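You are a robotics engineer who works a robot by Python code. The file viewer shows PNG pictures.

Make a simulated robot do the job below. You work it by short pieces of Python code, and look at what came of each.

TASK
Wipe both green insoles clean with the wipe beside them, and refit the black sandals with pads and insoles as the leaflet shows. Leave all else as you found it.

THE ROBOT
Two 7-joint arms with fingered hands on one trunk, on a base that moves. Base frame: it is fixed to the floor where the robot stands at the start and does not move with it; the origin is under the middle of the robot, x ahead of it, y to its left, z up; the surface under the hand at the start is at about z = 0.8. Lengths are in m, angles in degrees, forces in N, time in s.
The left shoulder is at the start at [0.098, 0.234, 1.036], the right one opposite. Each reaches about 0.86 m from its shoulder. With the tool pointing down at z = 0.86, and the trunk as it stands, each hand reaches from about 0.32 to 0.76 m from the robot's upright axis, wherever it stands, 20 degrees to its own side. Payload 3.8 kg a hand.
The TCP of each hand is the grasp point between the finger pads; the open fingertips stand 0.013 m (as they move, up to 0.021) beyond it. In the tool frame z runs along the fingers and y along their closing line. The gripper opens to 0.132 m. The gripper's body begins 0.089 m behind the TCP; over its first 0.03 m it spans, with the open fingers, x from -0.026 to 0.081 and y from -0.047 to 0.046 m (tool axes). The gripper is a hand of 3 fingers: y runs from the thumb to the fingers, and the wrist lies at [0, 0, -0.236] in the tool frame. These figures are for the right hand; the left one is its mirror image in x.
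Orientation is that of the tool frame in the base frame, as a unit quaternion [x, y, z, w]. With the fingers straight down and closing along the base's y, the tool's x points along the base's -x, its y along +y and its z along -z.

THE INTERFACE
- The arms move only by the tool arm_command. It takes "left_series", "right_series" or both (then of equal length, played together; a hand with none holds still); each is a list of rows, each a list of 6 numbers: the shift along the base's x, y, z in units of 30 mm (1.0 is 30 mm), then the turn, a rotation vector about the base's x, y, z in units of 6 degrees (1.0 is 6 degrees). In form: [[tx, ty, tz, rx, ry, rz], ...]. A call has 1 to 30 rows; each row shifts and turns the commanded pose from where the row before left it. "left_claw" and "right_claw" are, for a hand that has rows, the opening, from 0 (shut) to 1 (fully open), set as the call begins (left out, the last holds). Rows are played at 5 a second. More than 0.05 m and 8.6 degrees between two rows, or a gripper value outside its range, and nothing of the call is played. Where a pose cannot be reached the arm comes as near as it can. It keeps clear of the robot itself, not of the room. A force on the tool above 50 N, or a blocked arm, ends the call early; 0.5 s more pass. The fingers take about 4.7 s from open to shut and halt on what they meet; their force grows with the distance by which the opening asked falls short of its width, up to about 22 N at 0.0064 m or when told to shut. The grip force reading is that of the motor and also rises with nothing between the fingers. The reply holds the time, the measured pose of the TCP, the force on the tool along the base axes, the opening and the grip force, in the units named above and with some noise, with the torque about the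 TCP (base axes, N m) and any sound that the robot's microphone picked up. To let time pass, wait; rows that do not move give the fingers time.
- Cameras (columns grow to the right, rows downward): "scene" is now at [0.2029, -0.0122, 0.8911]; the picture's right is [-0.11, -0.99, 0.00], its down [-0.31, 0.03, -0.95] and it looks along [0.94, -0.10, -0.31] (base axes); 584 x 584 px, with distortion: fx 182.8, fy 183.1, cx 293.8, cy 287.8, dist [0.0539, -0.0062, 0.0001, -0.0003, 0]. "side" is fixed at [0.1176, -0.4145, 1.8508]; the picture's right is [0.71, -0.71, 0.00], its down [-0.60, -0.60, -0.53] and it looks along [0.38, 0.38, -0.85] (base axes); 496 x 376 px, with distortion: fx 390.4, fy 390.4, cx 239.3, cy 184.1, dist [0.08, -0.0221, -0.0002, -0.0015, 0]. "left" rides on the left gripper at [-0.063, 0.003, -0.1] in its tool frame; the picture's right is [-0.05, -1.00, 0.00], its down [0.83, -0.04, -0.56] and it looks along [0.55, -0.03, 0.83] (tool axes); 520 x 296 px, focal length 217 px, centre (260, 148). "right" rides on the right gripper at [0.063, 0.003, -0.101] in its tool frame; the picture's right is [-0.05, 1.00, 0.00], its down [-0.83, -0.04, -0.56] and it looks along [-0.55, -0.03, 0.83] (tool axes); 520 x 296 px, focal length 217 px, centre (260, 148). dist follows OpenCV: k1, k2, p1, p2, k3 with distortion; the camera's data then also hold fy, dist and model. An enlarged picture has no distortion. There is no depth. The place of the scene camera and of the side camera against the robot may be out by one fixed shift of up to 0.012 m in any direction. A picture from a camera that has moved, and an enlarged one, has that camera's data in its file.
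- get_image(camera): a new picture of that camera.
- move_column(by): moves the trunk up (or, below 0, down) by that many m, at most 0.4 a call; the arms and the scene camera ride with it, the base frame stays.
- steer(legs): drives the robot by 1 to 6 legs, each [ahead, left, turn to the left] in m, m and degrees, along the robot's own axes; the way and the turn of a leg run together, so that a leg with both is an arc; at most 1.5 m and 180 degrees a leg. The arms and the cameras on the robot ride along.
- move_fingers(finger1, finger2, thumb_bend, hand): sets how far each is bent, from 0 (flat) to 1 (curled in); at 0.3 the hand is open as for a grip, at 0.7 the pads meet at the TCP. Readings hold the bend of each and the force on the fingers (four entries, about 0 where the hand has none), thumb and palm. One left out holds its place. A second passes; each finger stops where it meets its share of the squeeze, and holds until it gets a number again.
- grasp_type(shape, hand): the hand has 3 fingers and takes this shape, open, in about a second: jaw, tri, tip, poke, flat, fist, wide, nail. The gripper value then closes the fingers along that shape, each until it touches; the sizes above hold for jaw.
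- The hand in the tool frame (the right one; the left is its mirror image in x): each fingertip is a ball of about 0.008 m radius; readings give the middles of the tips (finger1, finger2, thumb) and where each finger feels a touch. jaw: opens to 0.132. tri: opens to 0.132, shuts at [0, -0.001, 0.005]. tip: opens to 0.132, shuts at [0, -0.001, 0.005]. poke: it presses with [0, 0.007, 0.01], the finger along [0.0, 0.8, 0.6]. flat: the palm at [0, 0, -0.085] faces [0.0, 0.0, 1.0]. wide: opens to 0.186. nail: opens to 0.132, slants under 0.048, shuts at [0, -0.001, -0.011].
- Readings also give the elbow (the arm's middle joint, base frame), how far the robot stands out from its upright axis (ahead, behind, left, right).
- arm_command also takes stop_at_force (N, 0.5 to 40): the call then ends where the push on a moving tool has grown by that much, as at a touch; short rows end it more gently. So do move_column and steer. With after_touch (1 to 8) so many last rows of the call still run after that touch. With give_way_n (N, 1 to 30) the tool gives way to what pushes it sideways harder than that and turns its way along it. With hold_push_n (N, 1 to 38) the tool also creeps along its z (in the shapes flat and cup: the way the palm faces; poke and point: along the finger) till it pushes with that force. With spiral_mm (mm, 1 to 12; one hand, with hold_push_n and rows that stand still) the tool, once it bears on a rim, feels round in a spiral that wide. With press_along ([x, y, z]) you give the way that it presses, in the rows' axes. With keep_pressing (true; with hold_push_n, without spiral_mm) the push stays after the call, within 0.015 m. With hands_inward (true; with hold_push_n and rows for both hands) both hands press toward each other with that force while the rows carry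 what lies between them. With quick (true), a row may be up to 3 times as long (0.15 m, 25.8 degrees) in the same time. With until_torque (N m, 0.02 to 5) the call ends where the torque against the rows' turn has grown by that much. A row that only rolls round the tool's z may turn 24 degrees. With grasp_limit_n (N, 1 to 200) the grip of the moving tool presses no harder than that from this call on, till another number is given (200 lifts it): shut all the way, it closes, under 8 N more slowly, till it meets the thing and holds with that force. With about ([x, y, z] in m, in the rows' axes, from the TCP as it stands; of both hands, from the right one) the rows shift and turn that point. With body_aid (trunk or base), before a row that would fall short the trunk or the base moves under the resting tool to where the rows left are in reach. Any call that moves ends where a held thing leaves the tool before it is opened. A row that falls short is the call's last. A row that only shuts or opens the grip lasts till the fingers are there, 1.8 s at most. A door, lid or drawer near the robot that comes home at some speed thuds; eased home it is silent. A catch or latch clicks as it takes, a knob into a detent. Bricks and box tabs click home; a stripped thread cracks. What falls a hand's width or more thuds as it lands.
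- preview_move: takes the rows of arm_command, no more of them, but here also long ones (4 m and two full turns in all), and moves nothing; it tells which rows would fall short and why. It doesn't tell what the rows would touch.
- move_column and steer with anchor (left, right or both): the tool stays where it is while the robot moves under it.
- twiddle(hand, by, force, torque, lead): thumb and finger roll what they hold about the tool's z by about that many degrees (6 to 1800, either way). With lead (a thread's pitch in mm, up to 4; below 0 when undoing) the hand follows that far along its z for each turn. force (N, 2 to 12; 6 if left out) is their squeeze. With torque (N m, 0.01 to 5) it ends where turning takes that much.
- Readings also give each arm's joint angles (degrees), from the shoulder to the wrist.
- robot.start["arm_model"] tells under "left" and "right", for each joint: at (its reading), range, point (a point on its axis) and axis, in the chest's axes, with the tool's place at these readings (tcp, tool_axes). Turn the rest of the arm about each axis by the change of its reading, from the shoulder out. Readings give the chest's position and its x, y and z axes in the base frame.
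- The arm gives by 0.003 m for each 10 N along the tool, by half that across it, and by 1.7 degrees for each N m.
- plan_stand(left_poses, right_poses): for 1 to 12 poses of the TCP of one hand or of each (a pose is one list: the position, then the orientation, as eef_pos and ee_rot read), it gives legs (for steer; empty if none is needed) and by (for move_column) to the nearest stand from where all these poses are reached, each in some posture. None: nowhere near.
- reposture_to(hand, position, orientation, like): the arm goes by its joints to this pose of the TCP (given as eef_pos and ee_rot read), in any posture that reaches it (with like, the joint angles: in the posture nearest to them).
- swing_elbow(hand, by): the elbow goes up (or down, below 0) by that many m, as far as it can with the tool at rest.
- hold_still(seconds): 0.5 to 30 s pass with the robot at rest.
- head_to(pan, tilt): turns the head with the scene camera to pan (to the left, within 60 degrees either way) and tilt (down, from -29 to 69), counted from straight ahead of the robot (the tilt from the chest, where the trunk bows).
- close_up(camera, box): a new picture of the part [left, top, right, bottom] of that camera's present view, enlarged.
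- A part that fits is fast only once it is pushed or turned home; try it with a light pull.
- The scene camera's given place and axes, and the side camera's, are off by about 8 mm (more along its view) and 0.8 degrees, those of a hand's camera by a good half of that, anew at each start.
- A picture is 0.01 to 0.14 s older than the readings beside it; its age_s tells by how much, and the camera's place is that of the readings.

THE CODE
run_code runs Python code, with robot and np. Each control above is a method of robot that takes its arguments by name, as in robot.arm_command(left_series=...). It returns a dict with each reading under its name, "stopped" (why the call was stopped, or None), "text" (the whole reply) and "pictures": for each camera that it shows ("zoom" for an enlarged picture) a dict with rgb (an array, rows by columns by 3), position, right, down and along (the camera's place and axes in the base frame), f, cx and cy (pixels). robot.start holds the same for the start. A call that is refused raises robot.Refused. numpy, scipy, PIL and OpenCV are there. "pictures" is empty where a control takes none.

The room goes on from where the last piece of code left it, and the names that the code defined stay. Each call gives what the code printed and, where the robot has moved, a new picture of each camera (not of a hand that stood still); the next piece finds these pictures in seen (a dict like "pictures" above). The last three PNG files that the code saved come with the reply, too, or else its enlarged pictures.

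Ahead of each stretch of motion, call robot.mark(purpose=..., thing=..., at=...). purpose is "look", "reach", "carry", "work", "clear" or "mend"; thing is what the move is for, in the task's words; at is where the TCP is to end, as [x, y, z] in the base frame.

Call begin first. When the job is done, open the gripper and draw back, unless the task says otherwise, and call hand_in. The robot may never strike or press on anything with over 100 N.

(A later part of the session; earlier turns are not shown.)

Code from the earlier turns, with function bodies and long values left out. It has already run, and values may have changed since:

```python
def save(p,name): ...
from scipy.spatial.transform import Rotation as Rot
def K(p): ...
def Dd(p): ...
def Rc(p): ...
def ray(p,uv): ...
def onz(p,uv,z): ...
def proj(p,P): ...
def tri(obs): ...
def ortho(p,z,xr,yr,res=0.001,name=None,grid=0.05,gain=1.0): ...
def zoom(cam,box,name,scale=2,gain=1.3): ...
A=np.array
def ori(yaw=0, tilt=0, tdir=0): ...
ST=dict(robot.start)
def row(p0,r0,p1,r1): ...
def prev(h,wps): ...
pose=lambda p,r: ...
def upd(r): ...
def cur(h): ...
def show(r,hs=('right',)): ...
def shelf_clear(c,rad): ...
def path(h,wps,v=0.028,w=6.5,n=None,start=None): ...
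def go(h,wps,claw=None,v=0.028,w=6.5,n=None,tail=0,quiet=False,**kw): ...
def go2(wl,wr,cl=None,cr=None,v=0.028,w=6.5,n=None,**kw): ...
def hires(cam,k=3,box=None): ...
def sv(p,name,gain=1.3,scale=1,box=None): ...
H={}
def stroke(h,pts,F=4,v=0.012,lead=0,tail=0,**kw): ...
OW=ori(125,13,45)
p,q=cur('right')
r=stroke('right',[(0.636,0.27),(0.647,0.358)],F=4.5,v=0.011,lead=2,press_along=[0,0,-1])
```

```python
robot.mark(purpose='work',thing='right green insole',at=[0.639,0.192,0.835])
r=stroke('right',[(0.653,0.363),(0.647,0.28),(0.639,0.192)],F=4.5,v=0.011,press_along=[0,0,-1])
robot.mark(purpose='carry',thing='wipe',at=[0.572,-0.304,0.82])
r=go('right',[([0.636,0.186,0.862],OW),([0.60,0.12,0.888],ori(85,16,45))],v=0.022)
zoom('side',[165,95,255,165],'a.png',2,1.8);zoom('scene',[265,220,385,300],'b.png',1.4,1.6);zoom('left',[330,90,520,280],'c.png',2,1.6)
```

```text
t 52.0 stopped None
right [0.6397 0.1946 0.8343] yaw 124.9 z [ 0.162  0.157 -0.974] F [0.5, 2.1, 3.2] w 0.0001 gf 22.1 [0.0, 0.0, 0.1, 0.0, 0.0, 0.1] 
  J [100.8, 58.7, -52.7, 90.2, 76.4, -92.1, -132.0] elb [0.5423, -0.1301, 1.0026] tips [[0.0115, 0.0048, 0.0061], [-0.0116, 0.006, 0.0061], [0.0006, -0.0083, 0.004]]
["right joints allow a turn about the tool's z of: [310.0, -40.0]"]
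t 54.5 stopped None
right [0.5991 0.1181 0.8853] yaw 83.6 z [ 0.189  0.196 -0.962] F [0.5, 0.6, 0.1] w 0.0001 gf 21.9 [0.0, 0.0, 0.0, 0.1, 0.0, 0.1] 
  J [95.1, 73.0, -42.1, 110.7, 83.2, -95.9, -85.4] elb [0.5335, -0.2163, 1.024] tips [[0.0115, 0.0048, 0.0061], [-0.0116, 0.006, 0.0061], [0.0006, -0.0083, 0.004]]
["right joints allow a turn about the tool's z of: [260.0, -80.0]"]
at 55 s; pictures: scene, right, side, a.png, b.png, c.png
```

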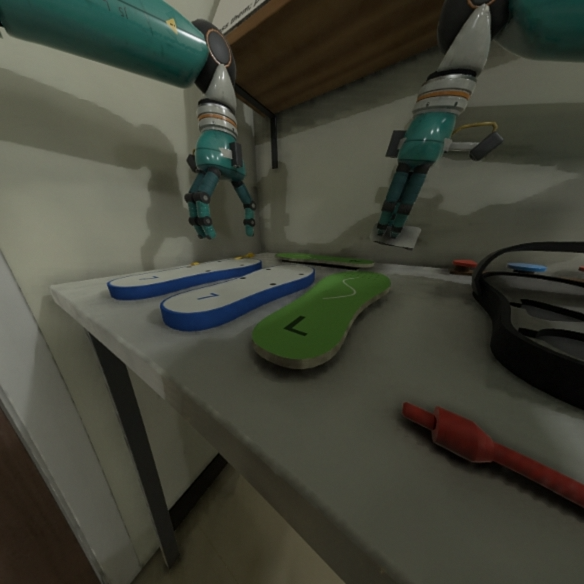

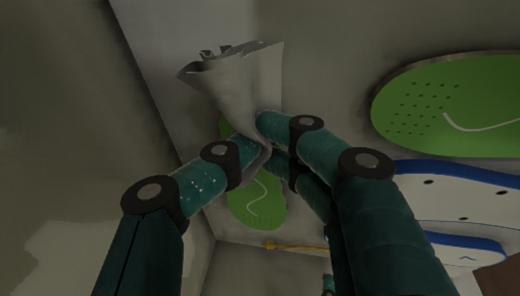

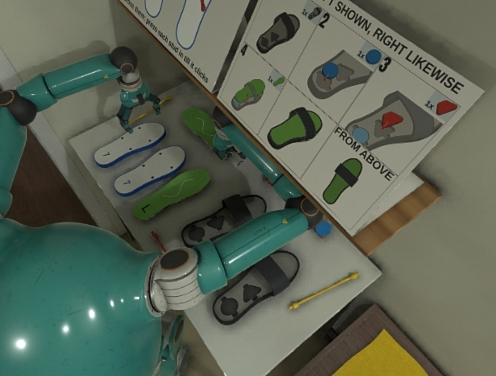

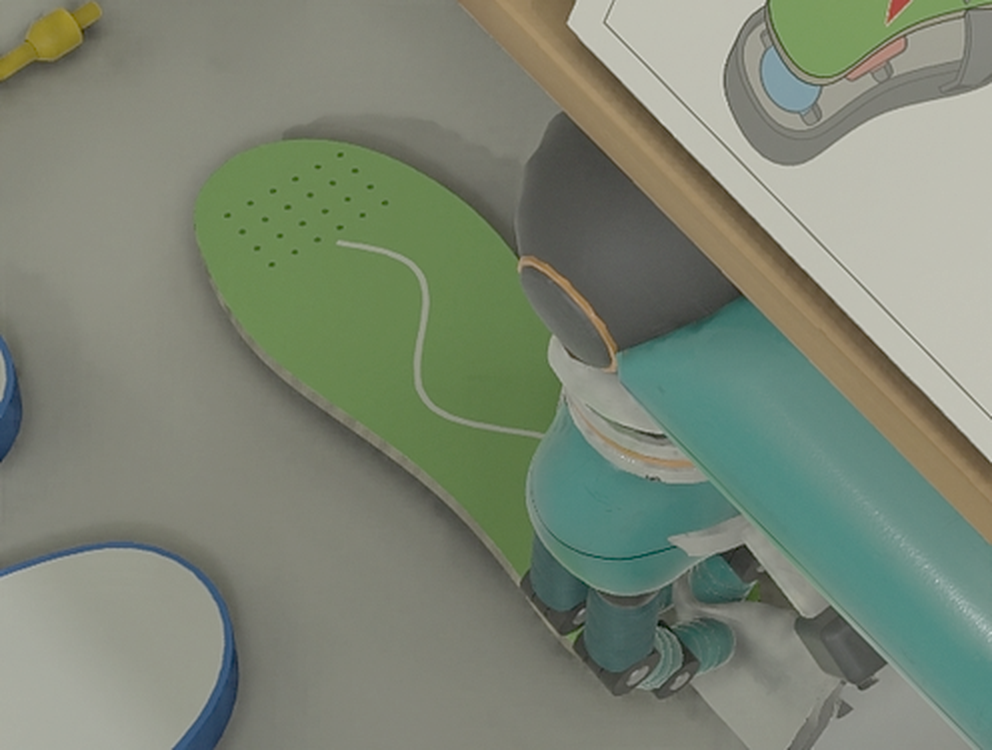

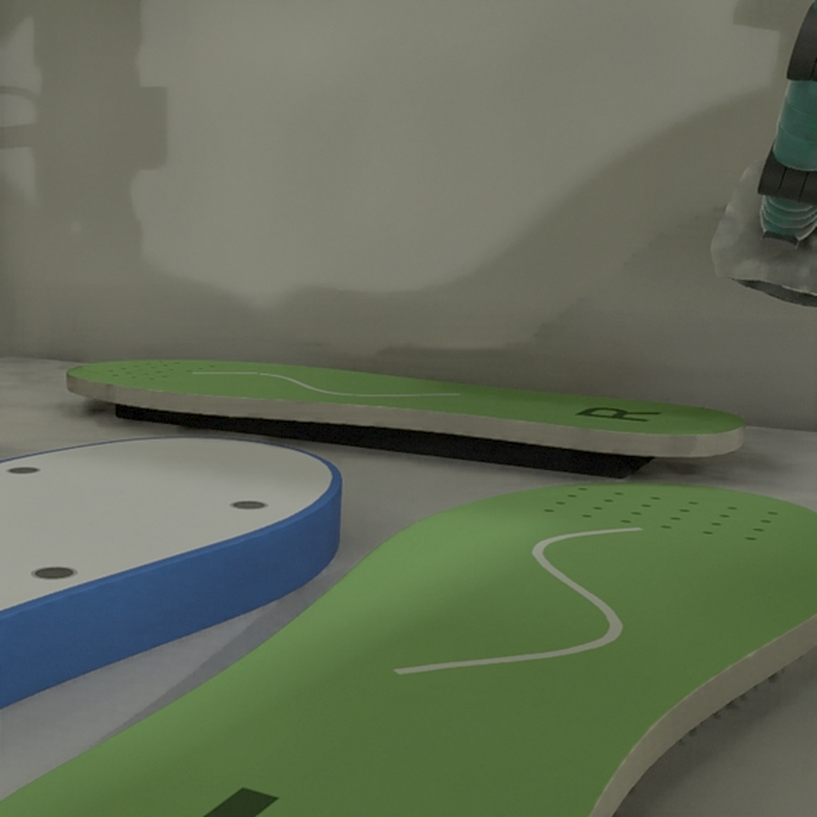

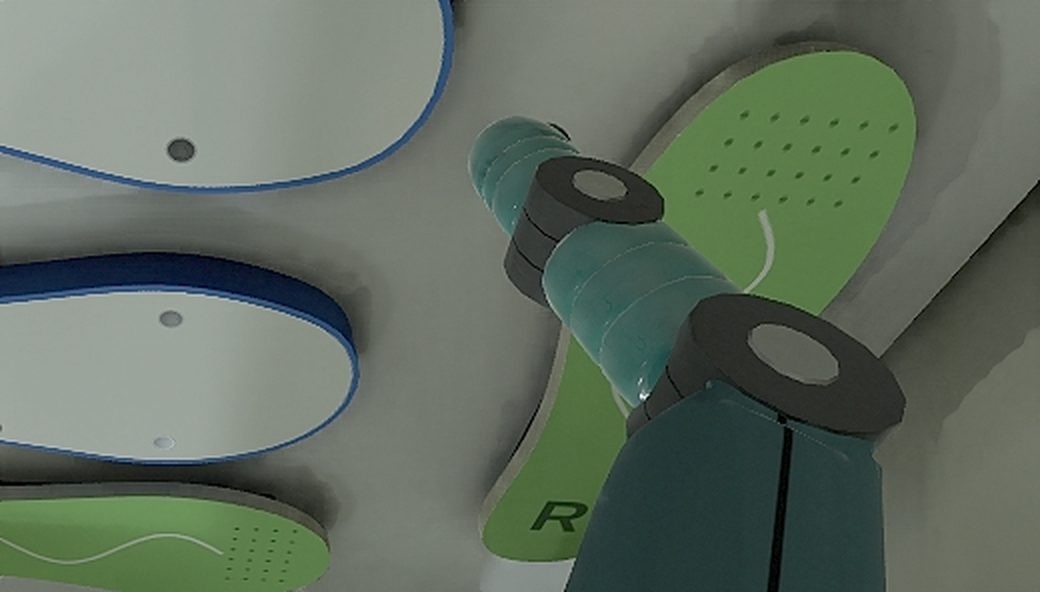

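```python
H['r7']=hires('right',3,(170,30,520,296));sv(H['r7'],'a.png',1.8)
H['l4']=hires('left',3,(0,0,520,296))
AM=robot.start['arm_model']
def fk(h,J):
    m=AM[h];Rr=np.eye(3);t=np.zeros(3);pts=[]
    for i in range(7):
        p=A(m['point'][i]);a=A(m['axis'][i]);pts.append(Rr@p+t)
        Ri=Rot.from_rotvec(a*np.radians(J[i]-m['at'][i])).as_matrix()
        t=t+Rr@(p-Ri@p);Rr=Rr@Ri
    return A(pts),Rr@A(m['tcp'])+t,Rr@A(m['tool_axes']).T
for j4 in (2,20,30,45,130,140,144):
    J=list(AM['right']['at']);J[3]=j4;pts,_,_=fk('right',J);print(j4,np.linalg.norm(pts[5]-pts[1]))
PS=[pose([0.572,-0.304,0.82],ori()),pose([0.632,-0.242,0.83],ori()),pose([0.665,-0.015,0.83],ori()),pose([0.29,-0.205,0.83],ori()),pose([0.357,0.005,0.83],ori())]
print(robot.plan_stand(right_poses=PS)['text'])
print(ST['chest position'],ST['chest axes'],ST['robot x, y, heading'],ST['trunk travel left (down, up)'])
def W_(p): return A(ST['chest position'])+A(p)@A(ST['chest axes'])
for h in('left','right'):
    pts,t,_=fk(h,ST[h+'_joint angles']);print(W_(pts),W_(t))
```

```text
2 0.6209563988614479
20 0.6208976599861821
30 0.614253731229944
45 0.5955626295666963
130 0.31650610227478093
140 0.26872401014785585
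144 0.24904133737831943
legs: []
by: -0.2
[0.0579, 0.0458, 1.0271] [[0.733, 0.4486, -0.5114], [-0.522, 0.853, 0.0], [0.4362, 0.2669, 0.8593]] [0.0152, 0.0216, 31.5] [-0.328, 0.154]
[[-0.0182  0.2031  1.0169]
 [-0.0237  0.2697  1.0338]
 [ 0.0394  0.3421  1.0457]
 [ 0.2088  0.4909  1.0763]
 [ 0.307   0.4814  1.0912]
 [ 0.4918  0.4032  1.1173]
 [ 0.4917  0.4033  1.0624]] [0.4916 0.4037 0.881 ]
[[ 0.1633 -0.0936  1.0169]
 [ 0.22   -0.1321  1.0247]
 [ 0.3112 -0.1642  1.0213]
 [ 0.5336 -0.2128  1.0223]
 [ 0.5605 -0.1216  1.0527]
 [ 0.555   0.0716  1.1126]
 [ 0.5654  0.0824  1.0596]] [0.5996 0.1179 0.885 ]
at 55 s; pictures: scene, side, a.png
```

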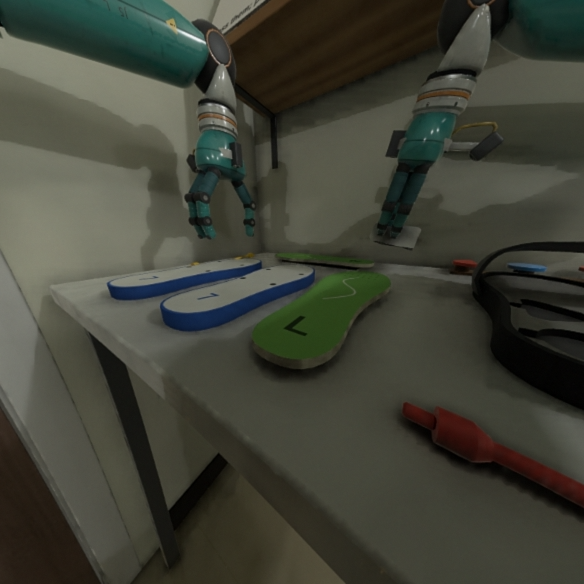

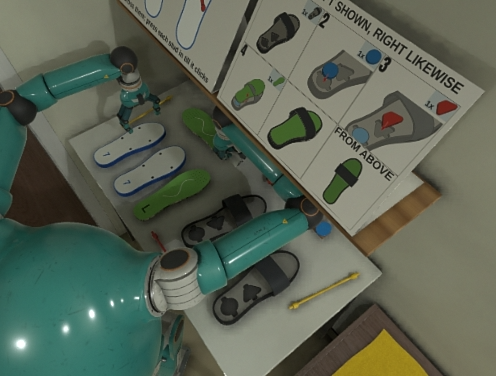

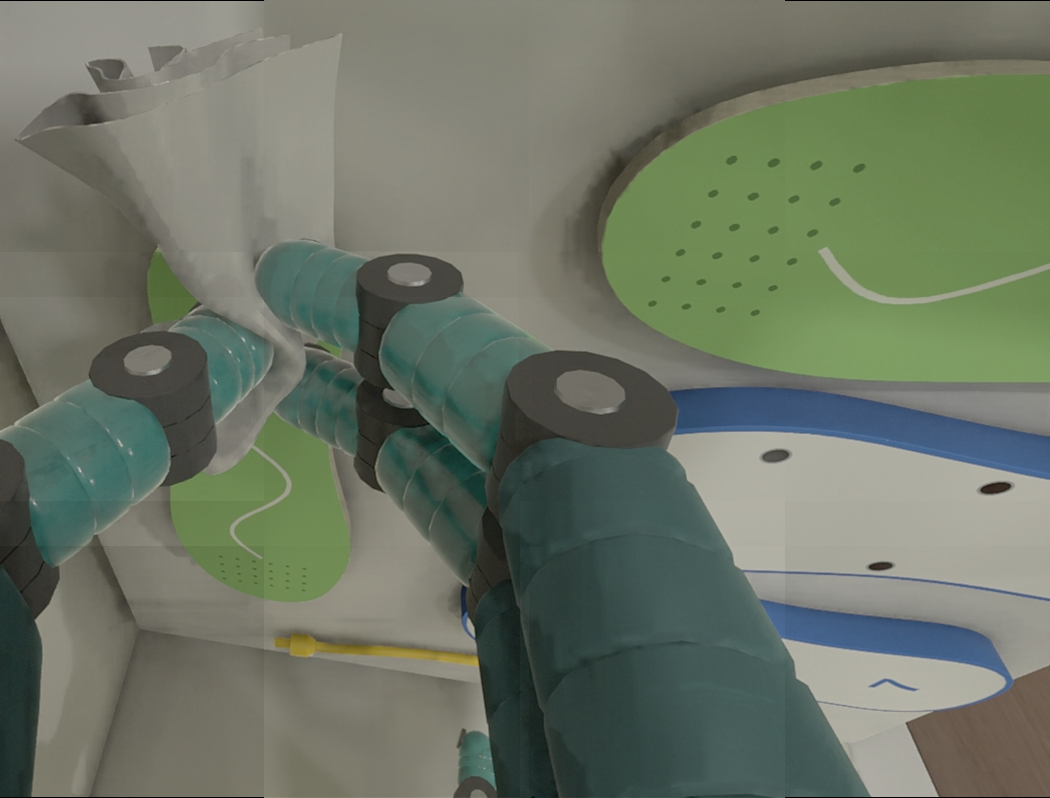

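```python
def leg_to(x,y,hd):
    x0,y0,h0=ST['robot x, y, heading'];dh=hd-h0;m=np.radians(h0+dh/2);k=np.sinc(np.radians(dh)/2/np.pi)
    d=A([x-x0,y-y0]);return [float((d[0]*np.cos(m)+d[1]*np.sin(m))/k),float((-d[0]*np.sin(m)+d[1]*np.cos(m))/k),float(dh)]
robot.mark(purpose='carry',thing='wipe',at=[0.572,-0.304,0.82])
r=go2([([0.535,0.335,0.885],ori(100))],[([0.612,0.05,0.893],ori(50,17,45))],n=8)
H['s2']=hires('side',4,(90,90,390,340));sv(H['s2'],'a.png',1.8,2,(130,40,630,540))
r=upd(robot.steer(legs=[leg_to(-0.063,0.176,8)],anchor='right'));show(r,('left','right'));print(r['robot x, y, heading'],r['stands out'],r['chest position'])
print(W_(fk('right',ST['right_joint angles'])[0][1]))
```

```text
t 56.6 stopped None
left [0.5353 0.3362 0.8853] yaw 100.0 z [-0.002  0.004 -1.   ] F [0.3, 0.6, -0.2] w 0.0875 gf 0.0 [0.1, 0.0, 0.1, 0.0, 0.1, 0.1] 
  J [126.3, 31.2, -72.7, 58.5, -85.6, 97.5, 34.1] elb [0.2534, 0.4279, 1.0816] tips [[-0.0112, 0.0531, 0.0058], [0.0119, 0.0529, 0.0047], [-0.0006, -0.0537, 0.0039]]
right [0.6141 0.0513 0.8928] yaw 49.8 z [ 0.209  0.202 -0.957] F [-0.5, 0.9, -0.4] w 0.0001 gf 21.9 [0.0, 0.0, 0.0, 0.0, 0.0, 0.0] 
  J [87.6, 86.3, -36.8, 115.2, 88.4, -90.4, -57.2] elb [0.5066, -0.2836, 1.0455] tips [[0.0115, 0.0048, 0.0061], [-0.0116, 0.006, 0.0061], [0.0006, -0.0083, 0.004]]
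["left joints allow a turn about the tool's z of: [200.0, -140.0]", "right joints allow a turn about the tool's z of: [230.0, -110.0]"]
t 60.6 stopped None
left [0.5416 0.254  0.8846] yaw 76.3 z [-0.001  0.002 -1.   ] F [0.6, 1.0, -0.2] w 0.0875 gf 0.0 [0.1, 0.0, 0.0, 0.1, 0.0, 0.0] 
  J [126.3, 31.2, -72.7, 58.6, -85.6, 97.5, 34.1] elb [0.3206, 0.4511, 1.0816] tips [[-0.0112, 0.0531, 0.0058], [0.0119, 0.0529, 0.0047], [-0.0006, -0.0537, 0.0039]]
right [0.6128 0.0478 0.8939] yaw 49.5 z [ 0.21   0.204 -0.956] F [-0.7, 0.2, 0.7] w 0.0001 gf 21.9 [0.0, 0.0, 0.0, 0.0, 0.1, 0.1] 
  J [101.6, 61.8, -44.0, 81.3, 81.8, -93.4, -91.9] elb [0.3528, -0.1901, 1.0189] tips [[0.0115, 0.0048, 0.0061], [-0.0116, 0.006, 0.0061], [0.0006, -0.0083, 0.004]]
[-0.0615, 0.1738, 7.7] [0.689, 0.283, 0.307, 0.495] [-0.0133, 0.1816, 1.028]
[ 0.0643 -0.0457  1.0276]
at 61 s; pictures: scene, right, left, side, a.png
```

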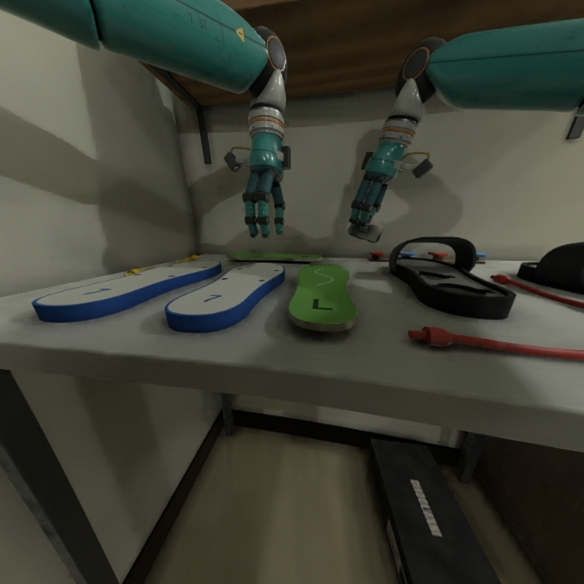

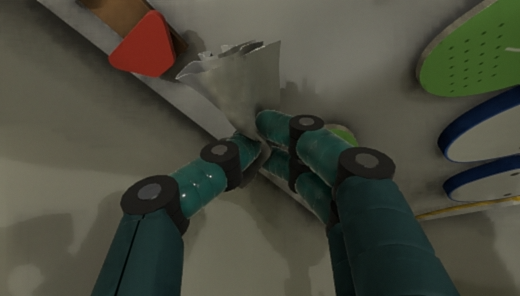

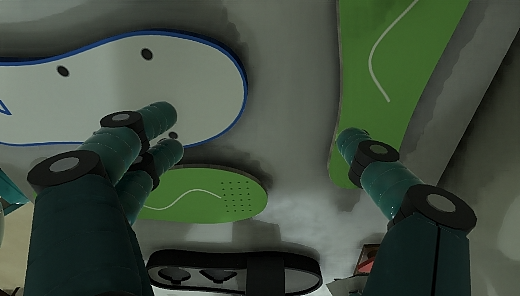

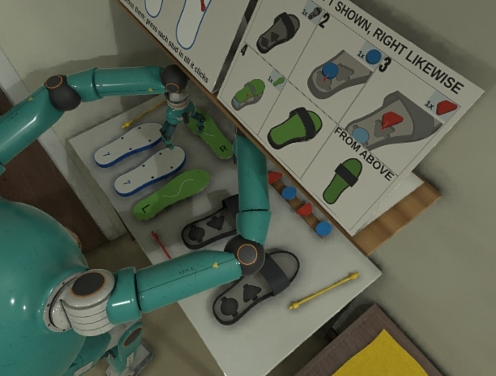

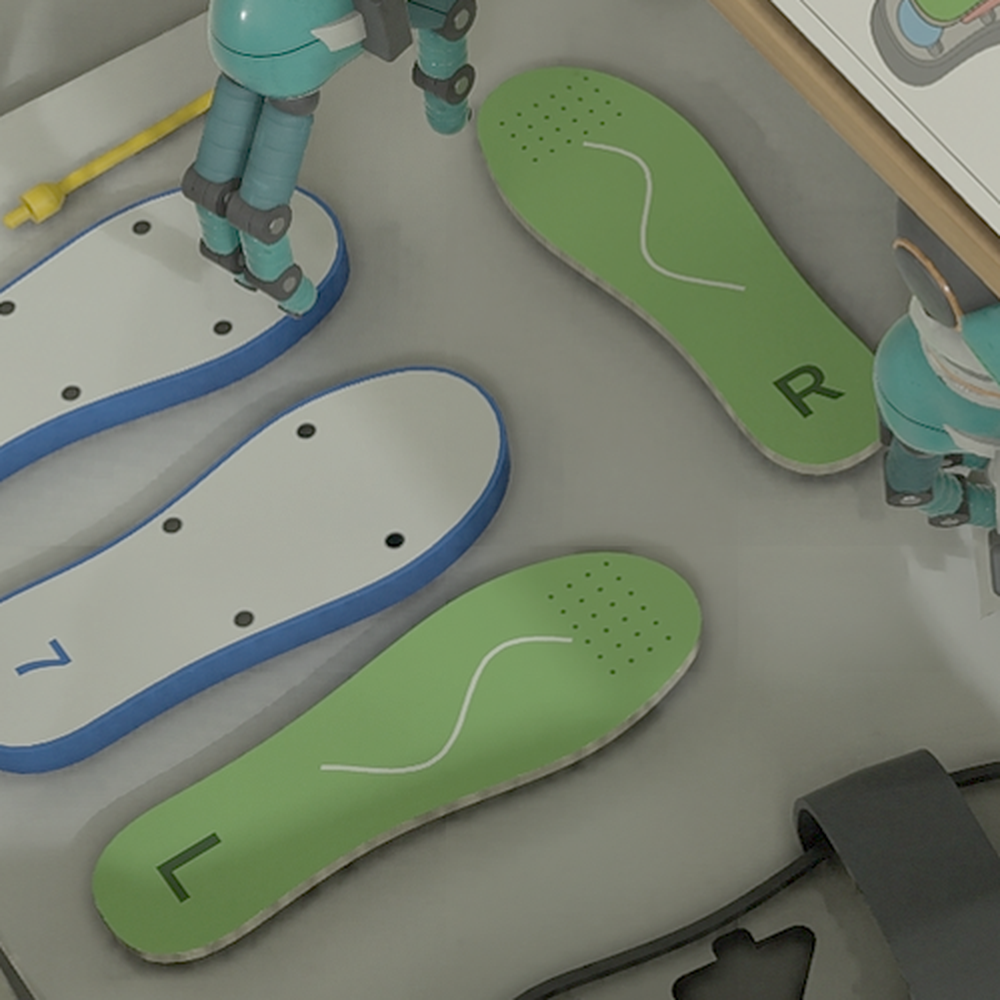

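```python
H['r8']=hires('right',3,(0,0,520,150));H['l5']=hires('left',3,(0,0,520,296))
robot.mark(purpose='carry',thing='wipe',at=[0.572,-0.304,0.819])
r=go('right',[([0.612,-0.08,0.893],ori(25,16,30)),([0.59,-0.23,0.88],ori(5,7,10)),([0.573,-0.298,0.85],ori()),([0.572,-0.304,0.828],ori())])
r=go('right',[([0.572,-0.304,0.817],ori())],v=0.005,stop_at_force=3)
robot.mark(purpose='clear',thing='wipe',at=[0.572,-0.304,0.86])
r=upd(robot.arm_command(right_series=[[0]*6]*6,right_claw=0.30));show(r)
r=go('right',[([0.574,-0.30,0.858],ori())],v=0.014)
H['r9']=hires('right',3,(90,0,520,240));sv(H['r9'],'a.png')
```

```text
t 64.4 stopped None
right [ 0.571  -0.3062  0.8286] yaw 0.2 z [ 0.    -0.002 -1.   ] F [0.2, 0.6, -0.1] w 0.0001 gf 21.8 [0.1, 0.0, 0.0, 0.0, 0.1, 0.1] 
  J [85.6, 82.8, -41.4, 57.4, 84.3, -98.1, -86.9] elb [0.2789, -0.2926, 1.0266] tips [[0.0115, 0.0048, 0.0061], [-0.0116, 0.006, 0.0061], [0.0006, -0.0083, 0.004]]
["right joints allow a turn about the tool's z of: [260.0, -80.0]"]
t 66.2 stopped stopped in row 5 (right hand): the force on the tool changed by as much as was asked; the commanded pose now lies on the row's line, as far along as the tool got
right [ 0.5724 -0.3009  0.8179] yaw 0.1 z [ 0.002 -0.002 -1.   ] F [0.1, -1.0, 2.1] w 0.0001 gf 21.9 [0.0, 0.1, 0.1, 0.0, 0.1, 0.0] 
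  J [84.4, 82.4, -41.2, 57.9, 84.3, -97.0, -86.4] elb [0.2749, -0.2895, 1.0224] tips [[0.0115, 0.0048, 0.0061], [-0.0116, 0.006, 0.0061], [0.0006, -0.0083, 0.004]]
["right joints allow a turn about the tool's z of: [260.0, -80.0]", "stopped in row 5 (right hand): the force on the tool changed by as much as was asked; the commanded pose now lies on the row's line, as far along as the tool got"]
t 68.2 stopped None
right [ 0.5725 -0.3009  0.8175] yaw 0.1 z [ 0.002 -0.002 -1.   ] F [0.2, -0.3, 0.2] w 0.0394 gf 0.1 [0.0, 0.1, 0.0, 0.0, 0.0, 0.0] 
  J [84.4, 82.4, -41.2, 57.9, 84.3, -96.9, -86.4] elb [0.2749, -0.2895, 1.0224] tips [[0.0125, 0.0282, 0.0054], [-0.0124, 0.0272, 0.0056], [-0.0005, -0.0297, 0.0037]]
['left_mean force: [0.0, 0.13, -0.08]', 'right_mean force: [0.13, -0.07, 0.33]', "right joints allow a turn about the tool's z of: [260.0, -80.0]"]
t 69.5 stopped None
right [ 0.5755 -0.303   0.8591] yaw -0.3 z [ 0.002  0.002 -1.   ] F [-0.3, -0.4, -0.4] w 0.0394 gf 0.1 [0.0, 0.0, 0.1, 0.1, 0.1, 0.0] 
  J [89.9, 82.4, -40.8, 55.4, 82.7, -102.1, -87.4] elb [0.2818, -0.2841, 1.0363] tips [[0.0125, 0.0282, 0.0054], [-0.0124, 0.0272, 0.0056], [-0.0005, -0.0297, 0.0037]]
["right joints allow a turn about the tool's z of: [260.0, -80.0]"]
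at 70 s; pictures: scene, right, side, a.png
```

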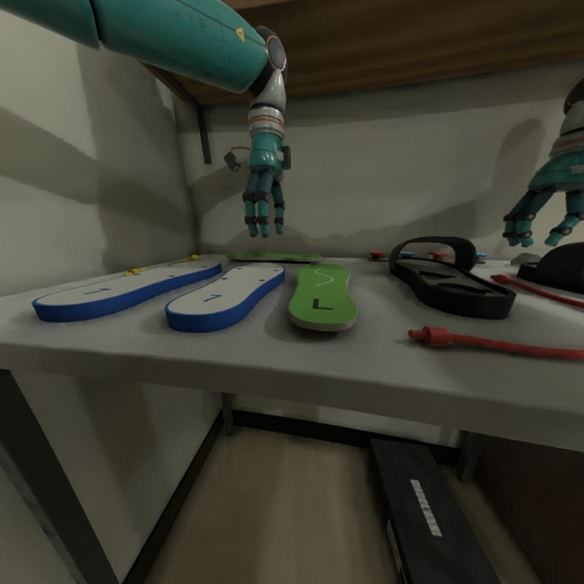

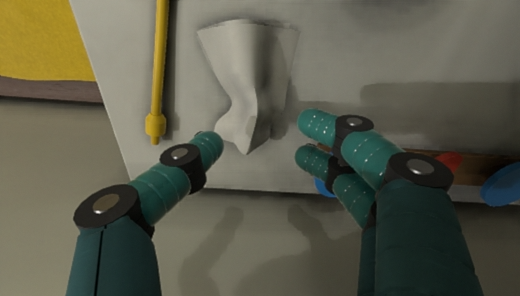

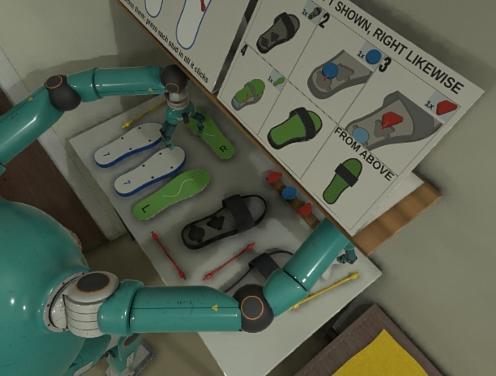

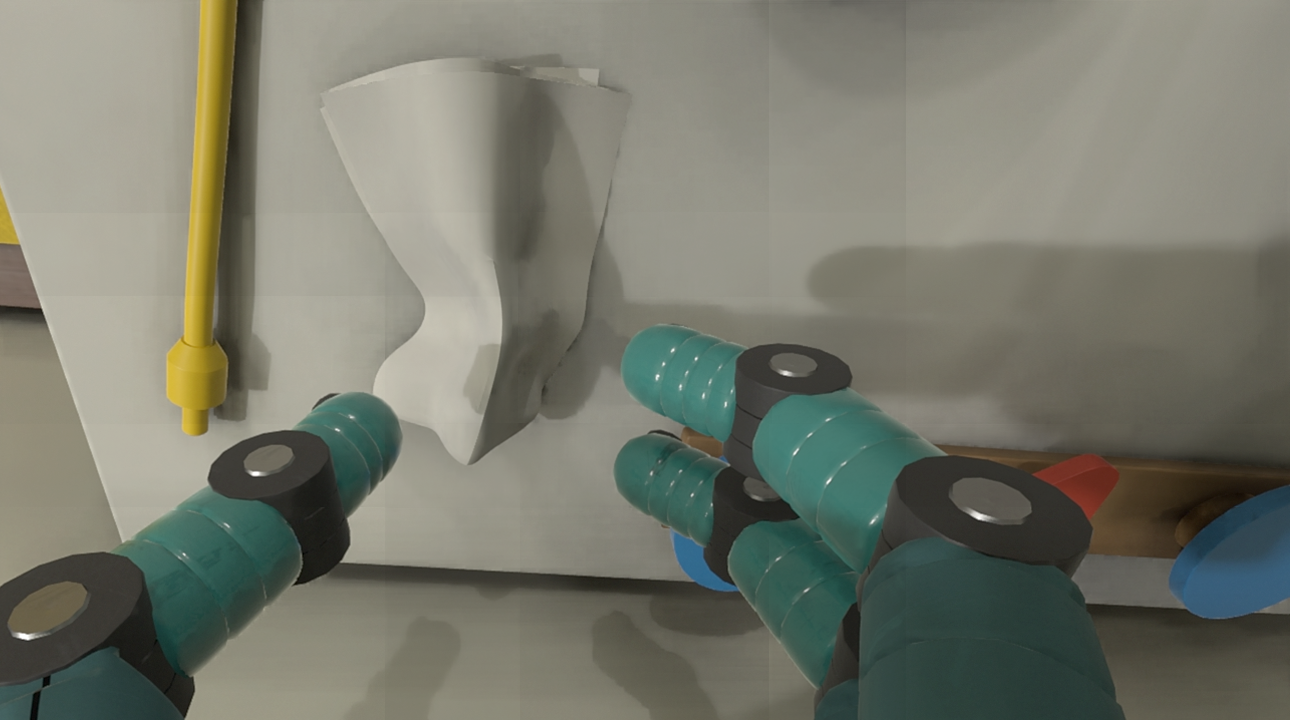

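```python
sv(H['r3'],'a.png',1.6);sv(H['r6'],'b.png',1.9);sv(H['r8'],'c.png',1.7)
```

```text
at 70 s; pictures: a.png, b.png, c.png
```

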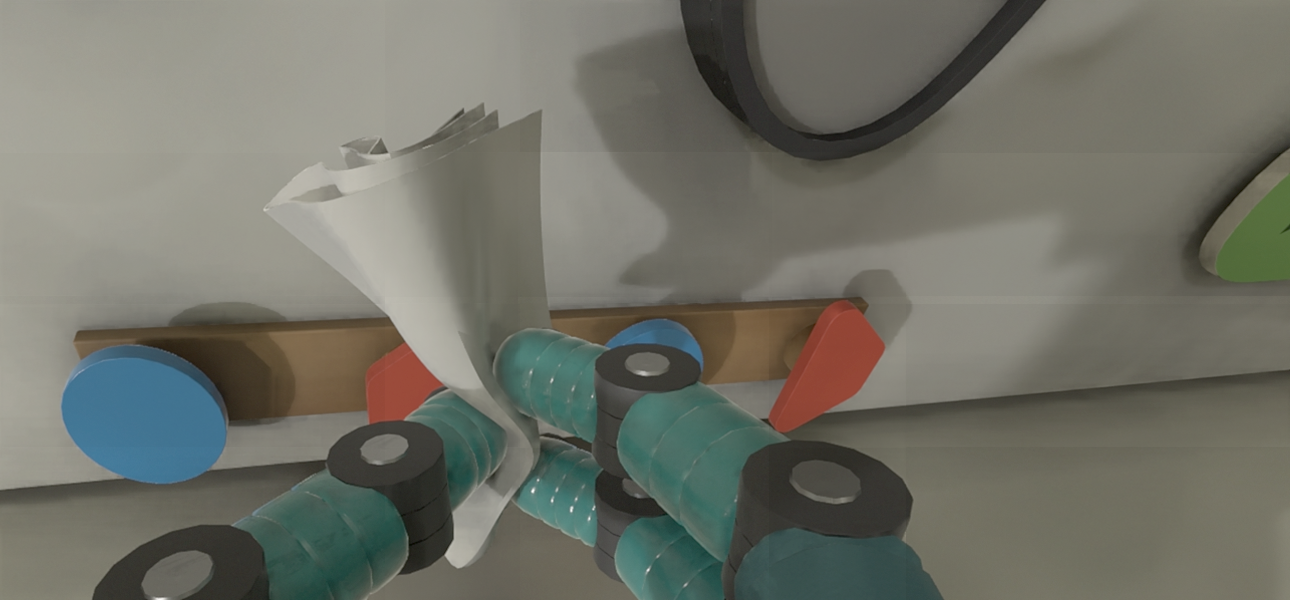

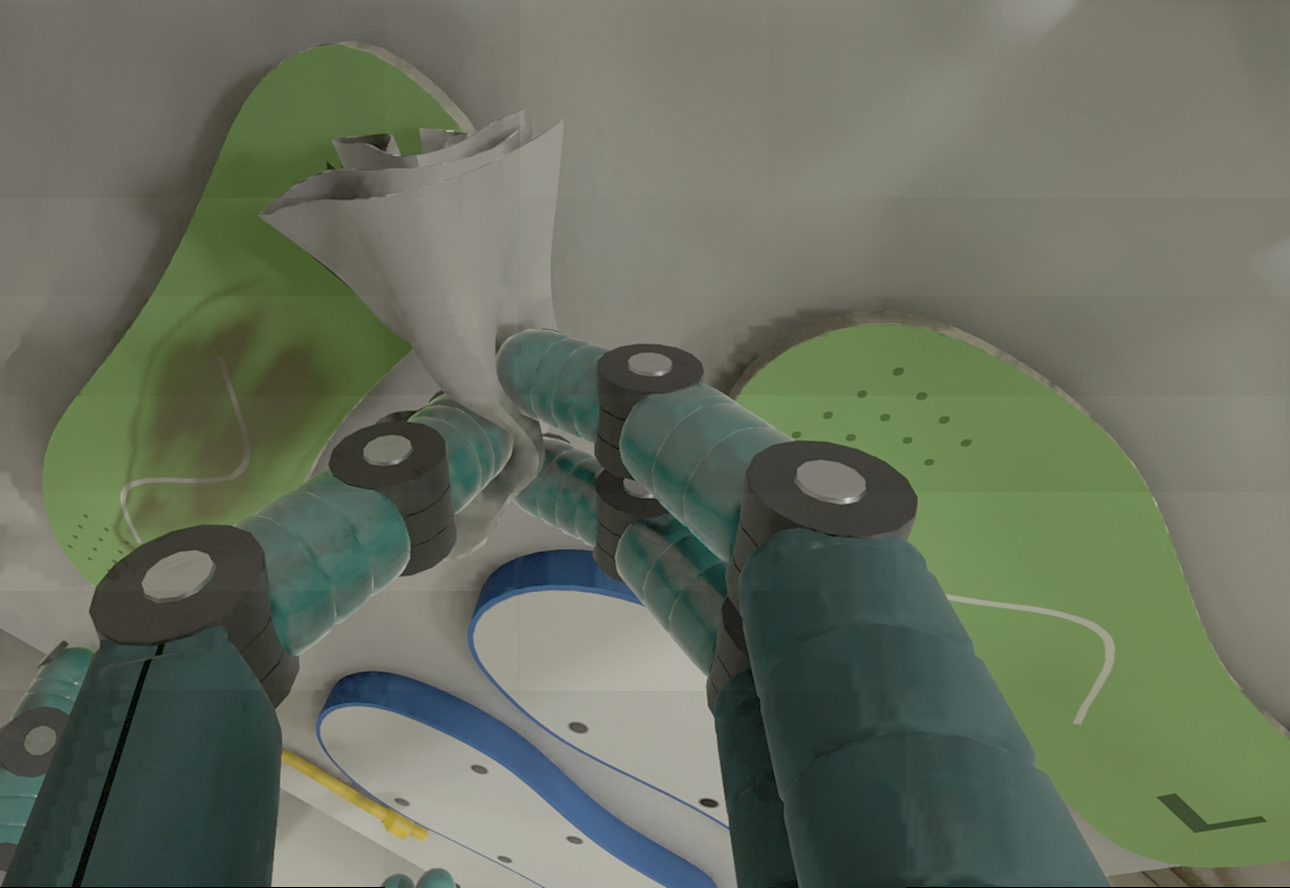

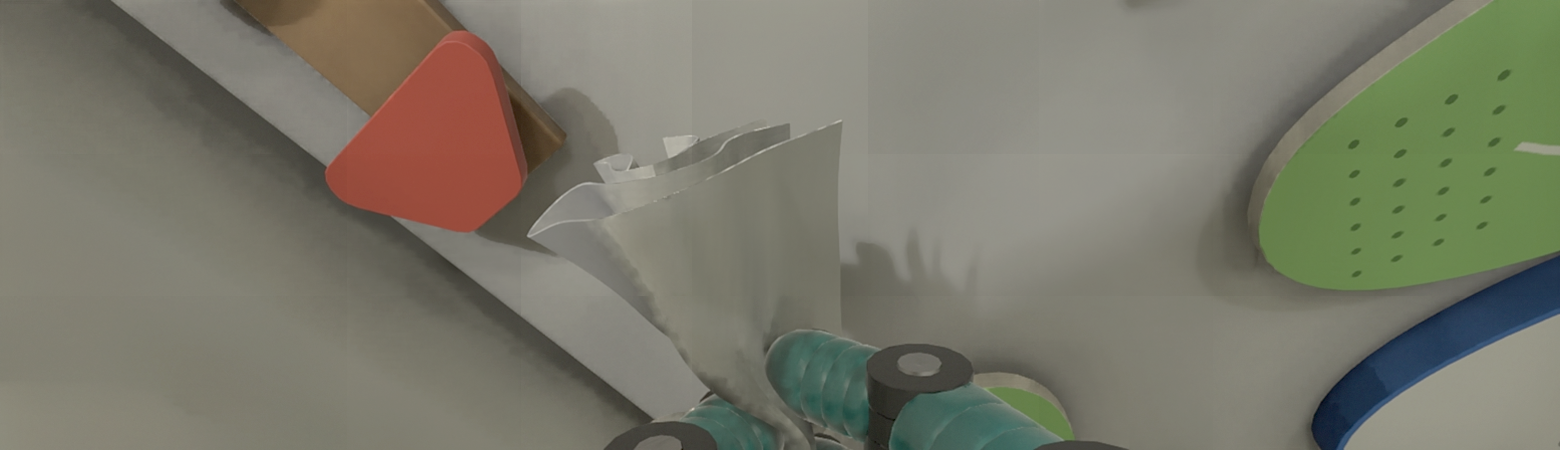

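```python
sv(H['l1'],'a.png',1.6);sv(H['l4'],'b.png',1.6);sv(H['l5'],'c.png',1.6)
```

```text
at 70 s; pictures: a.png, b.png, c.png
```

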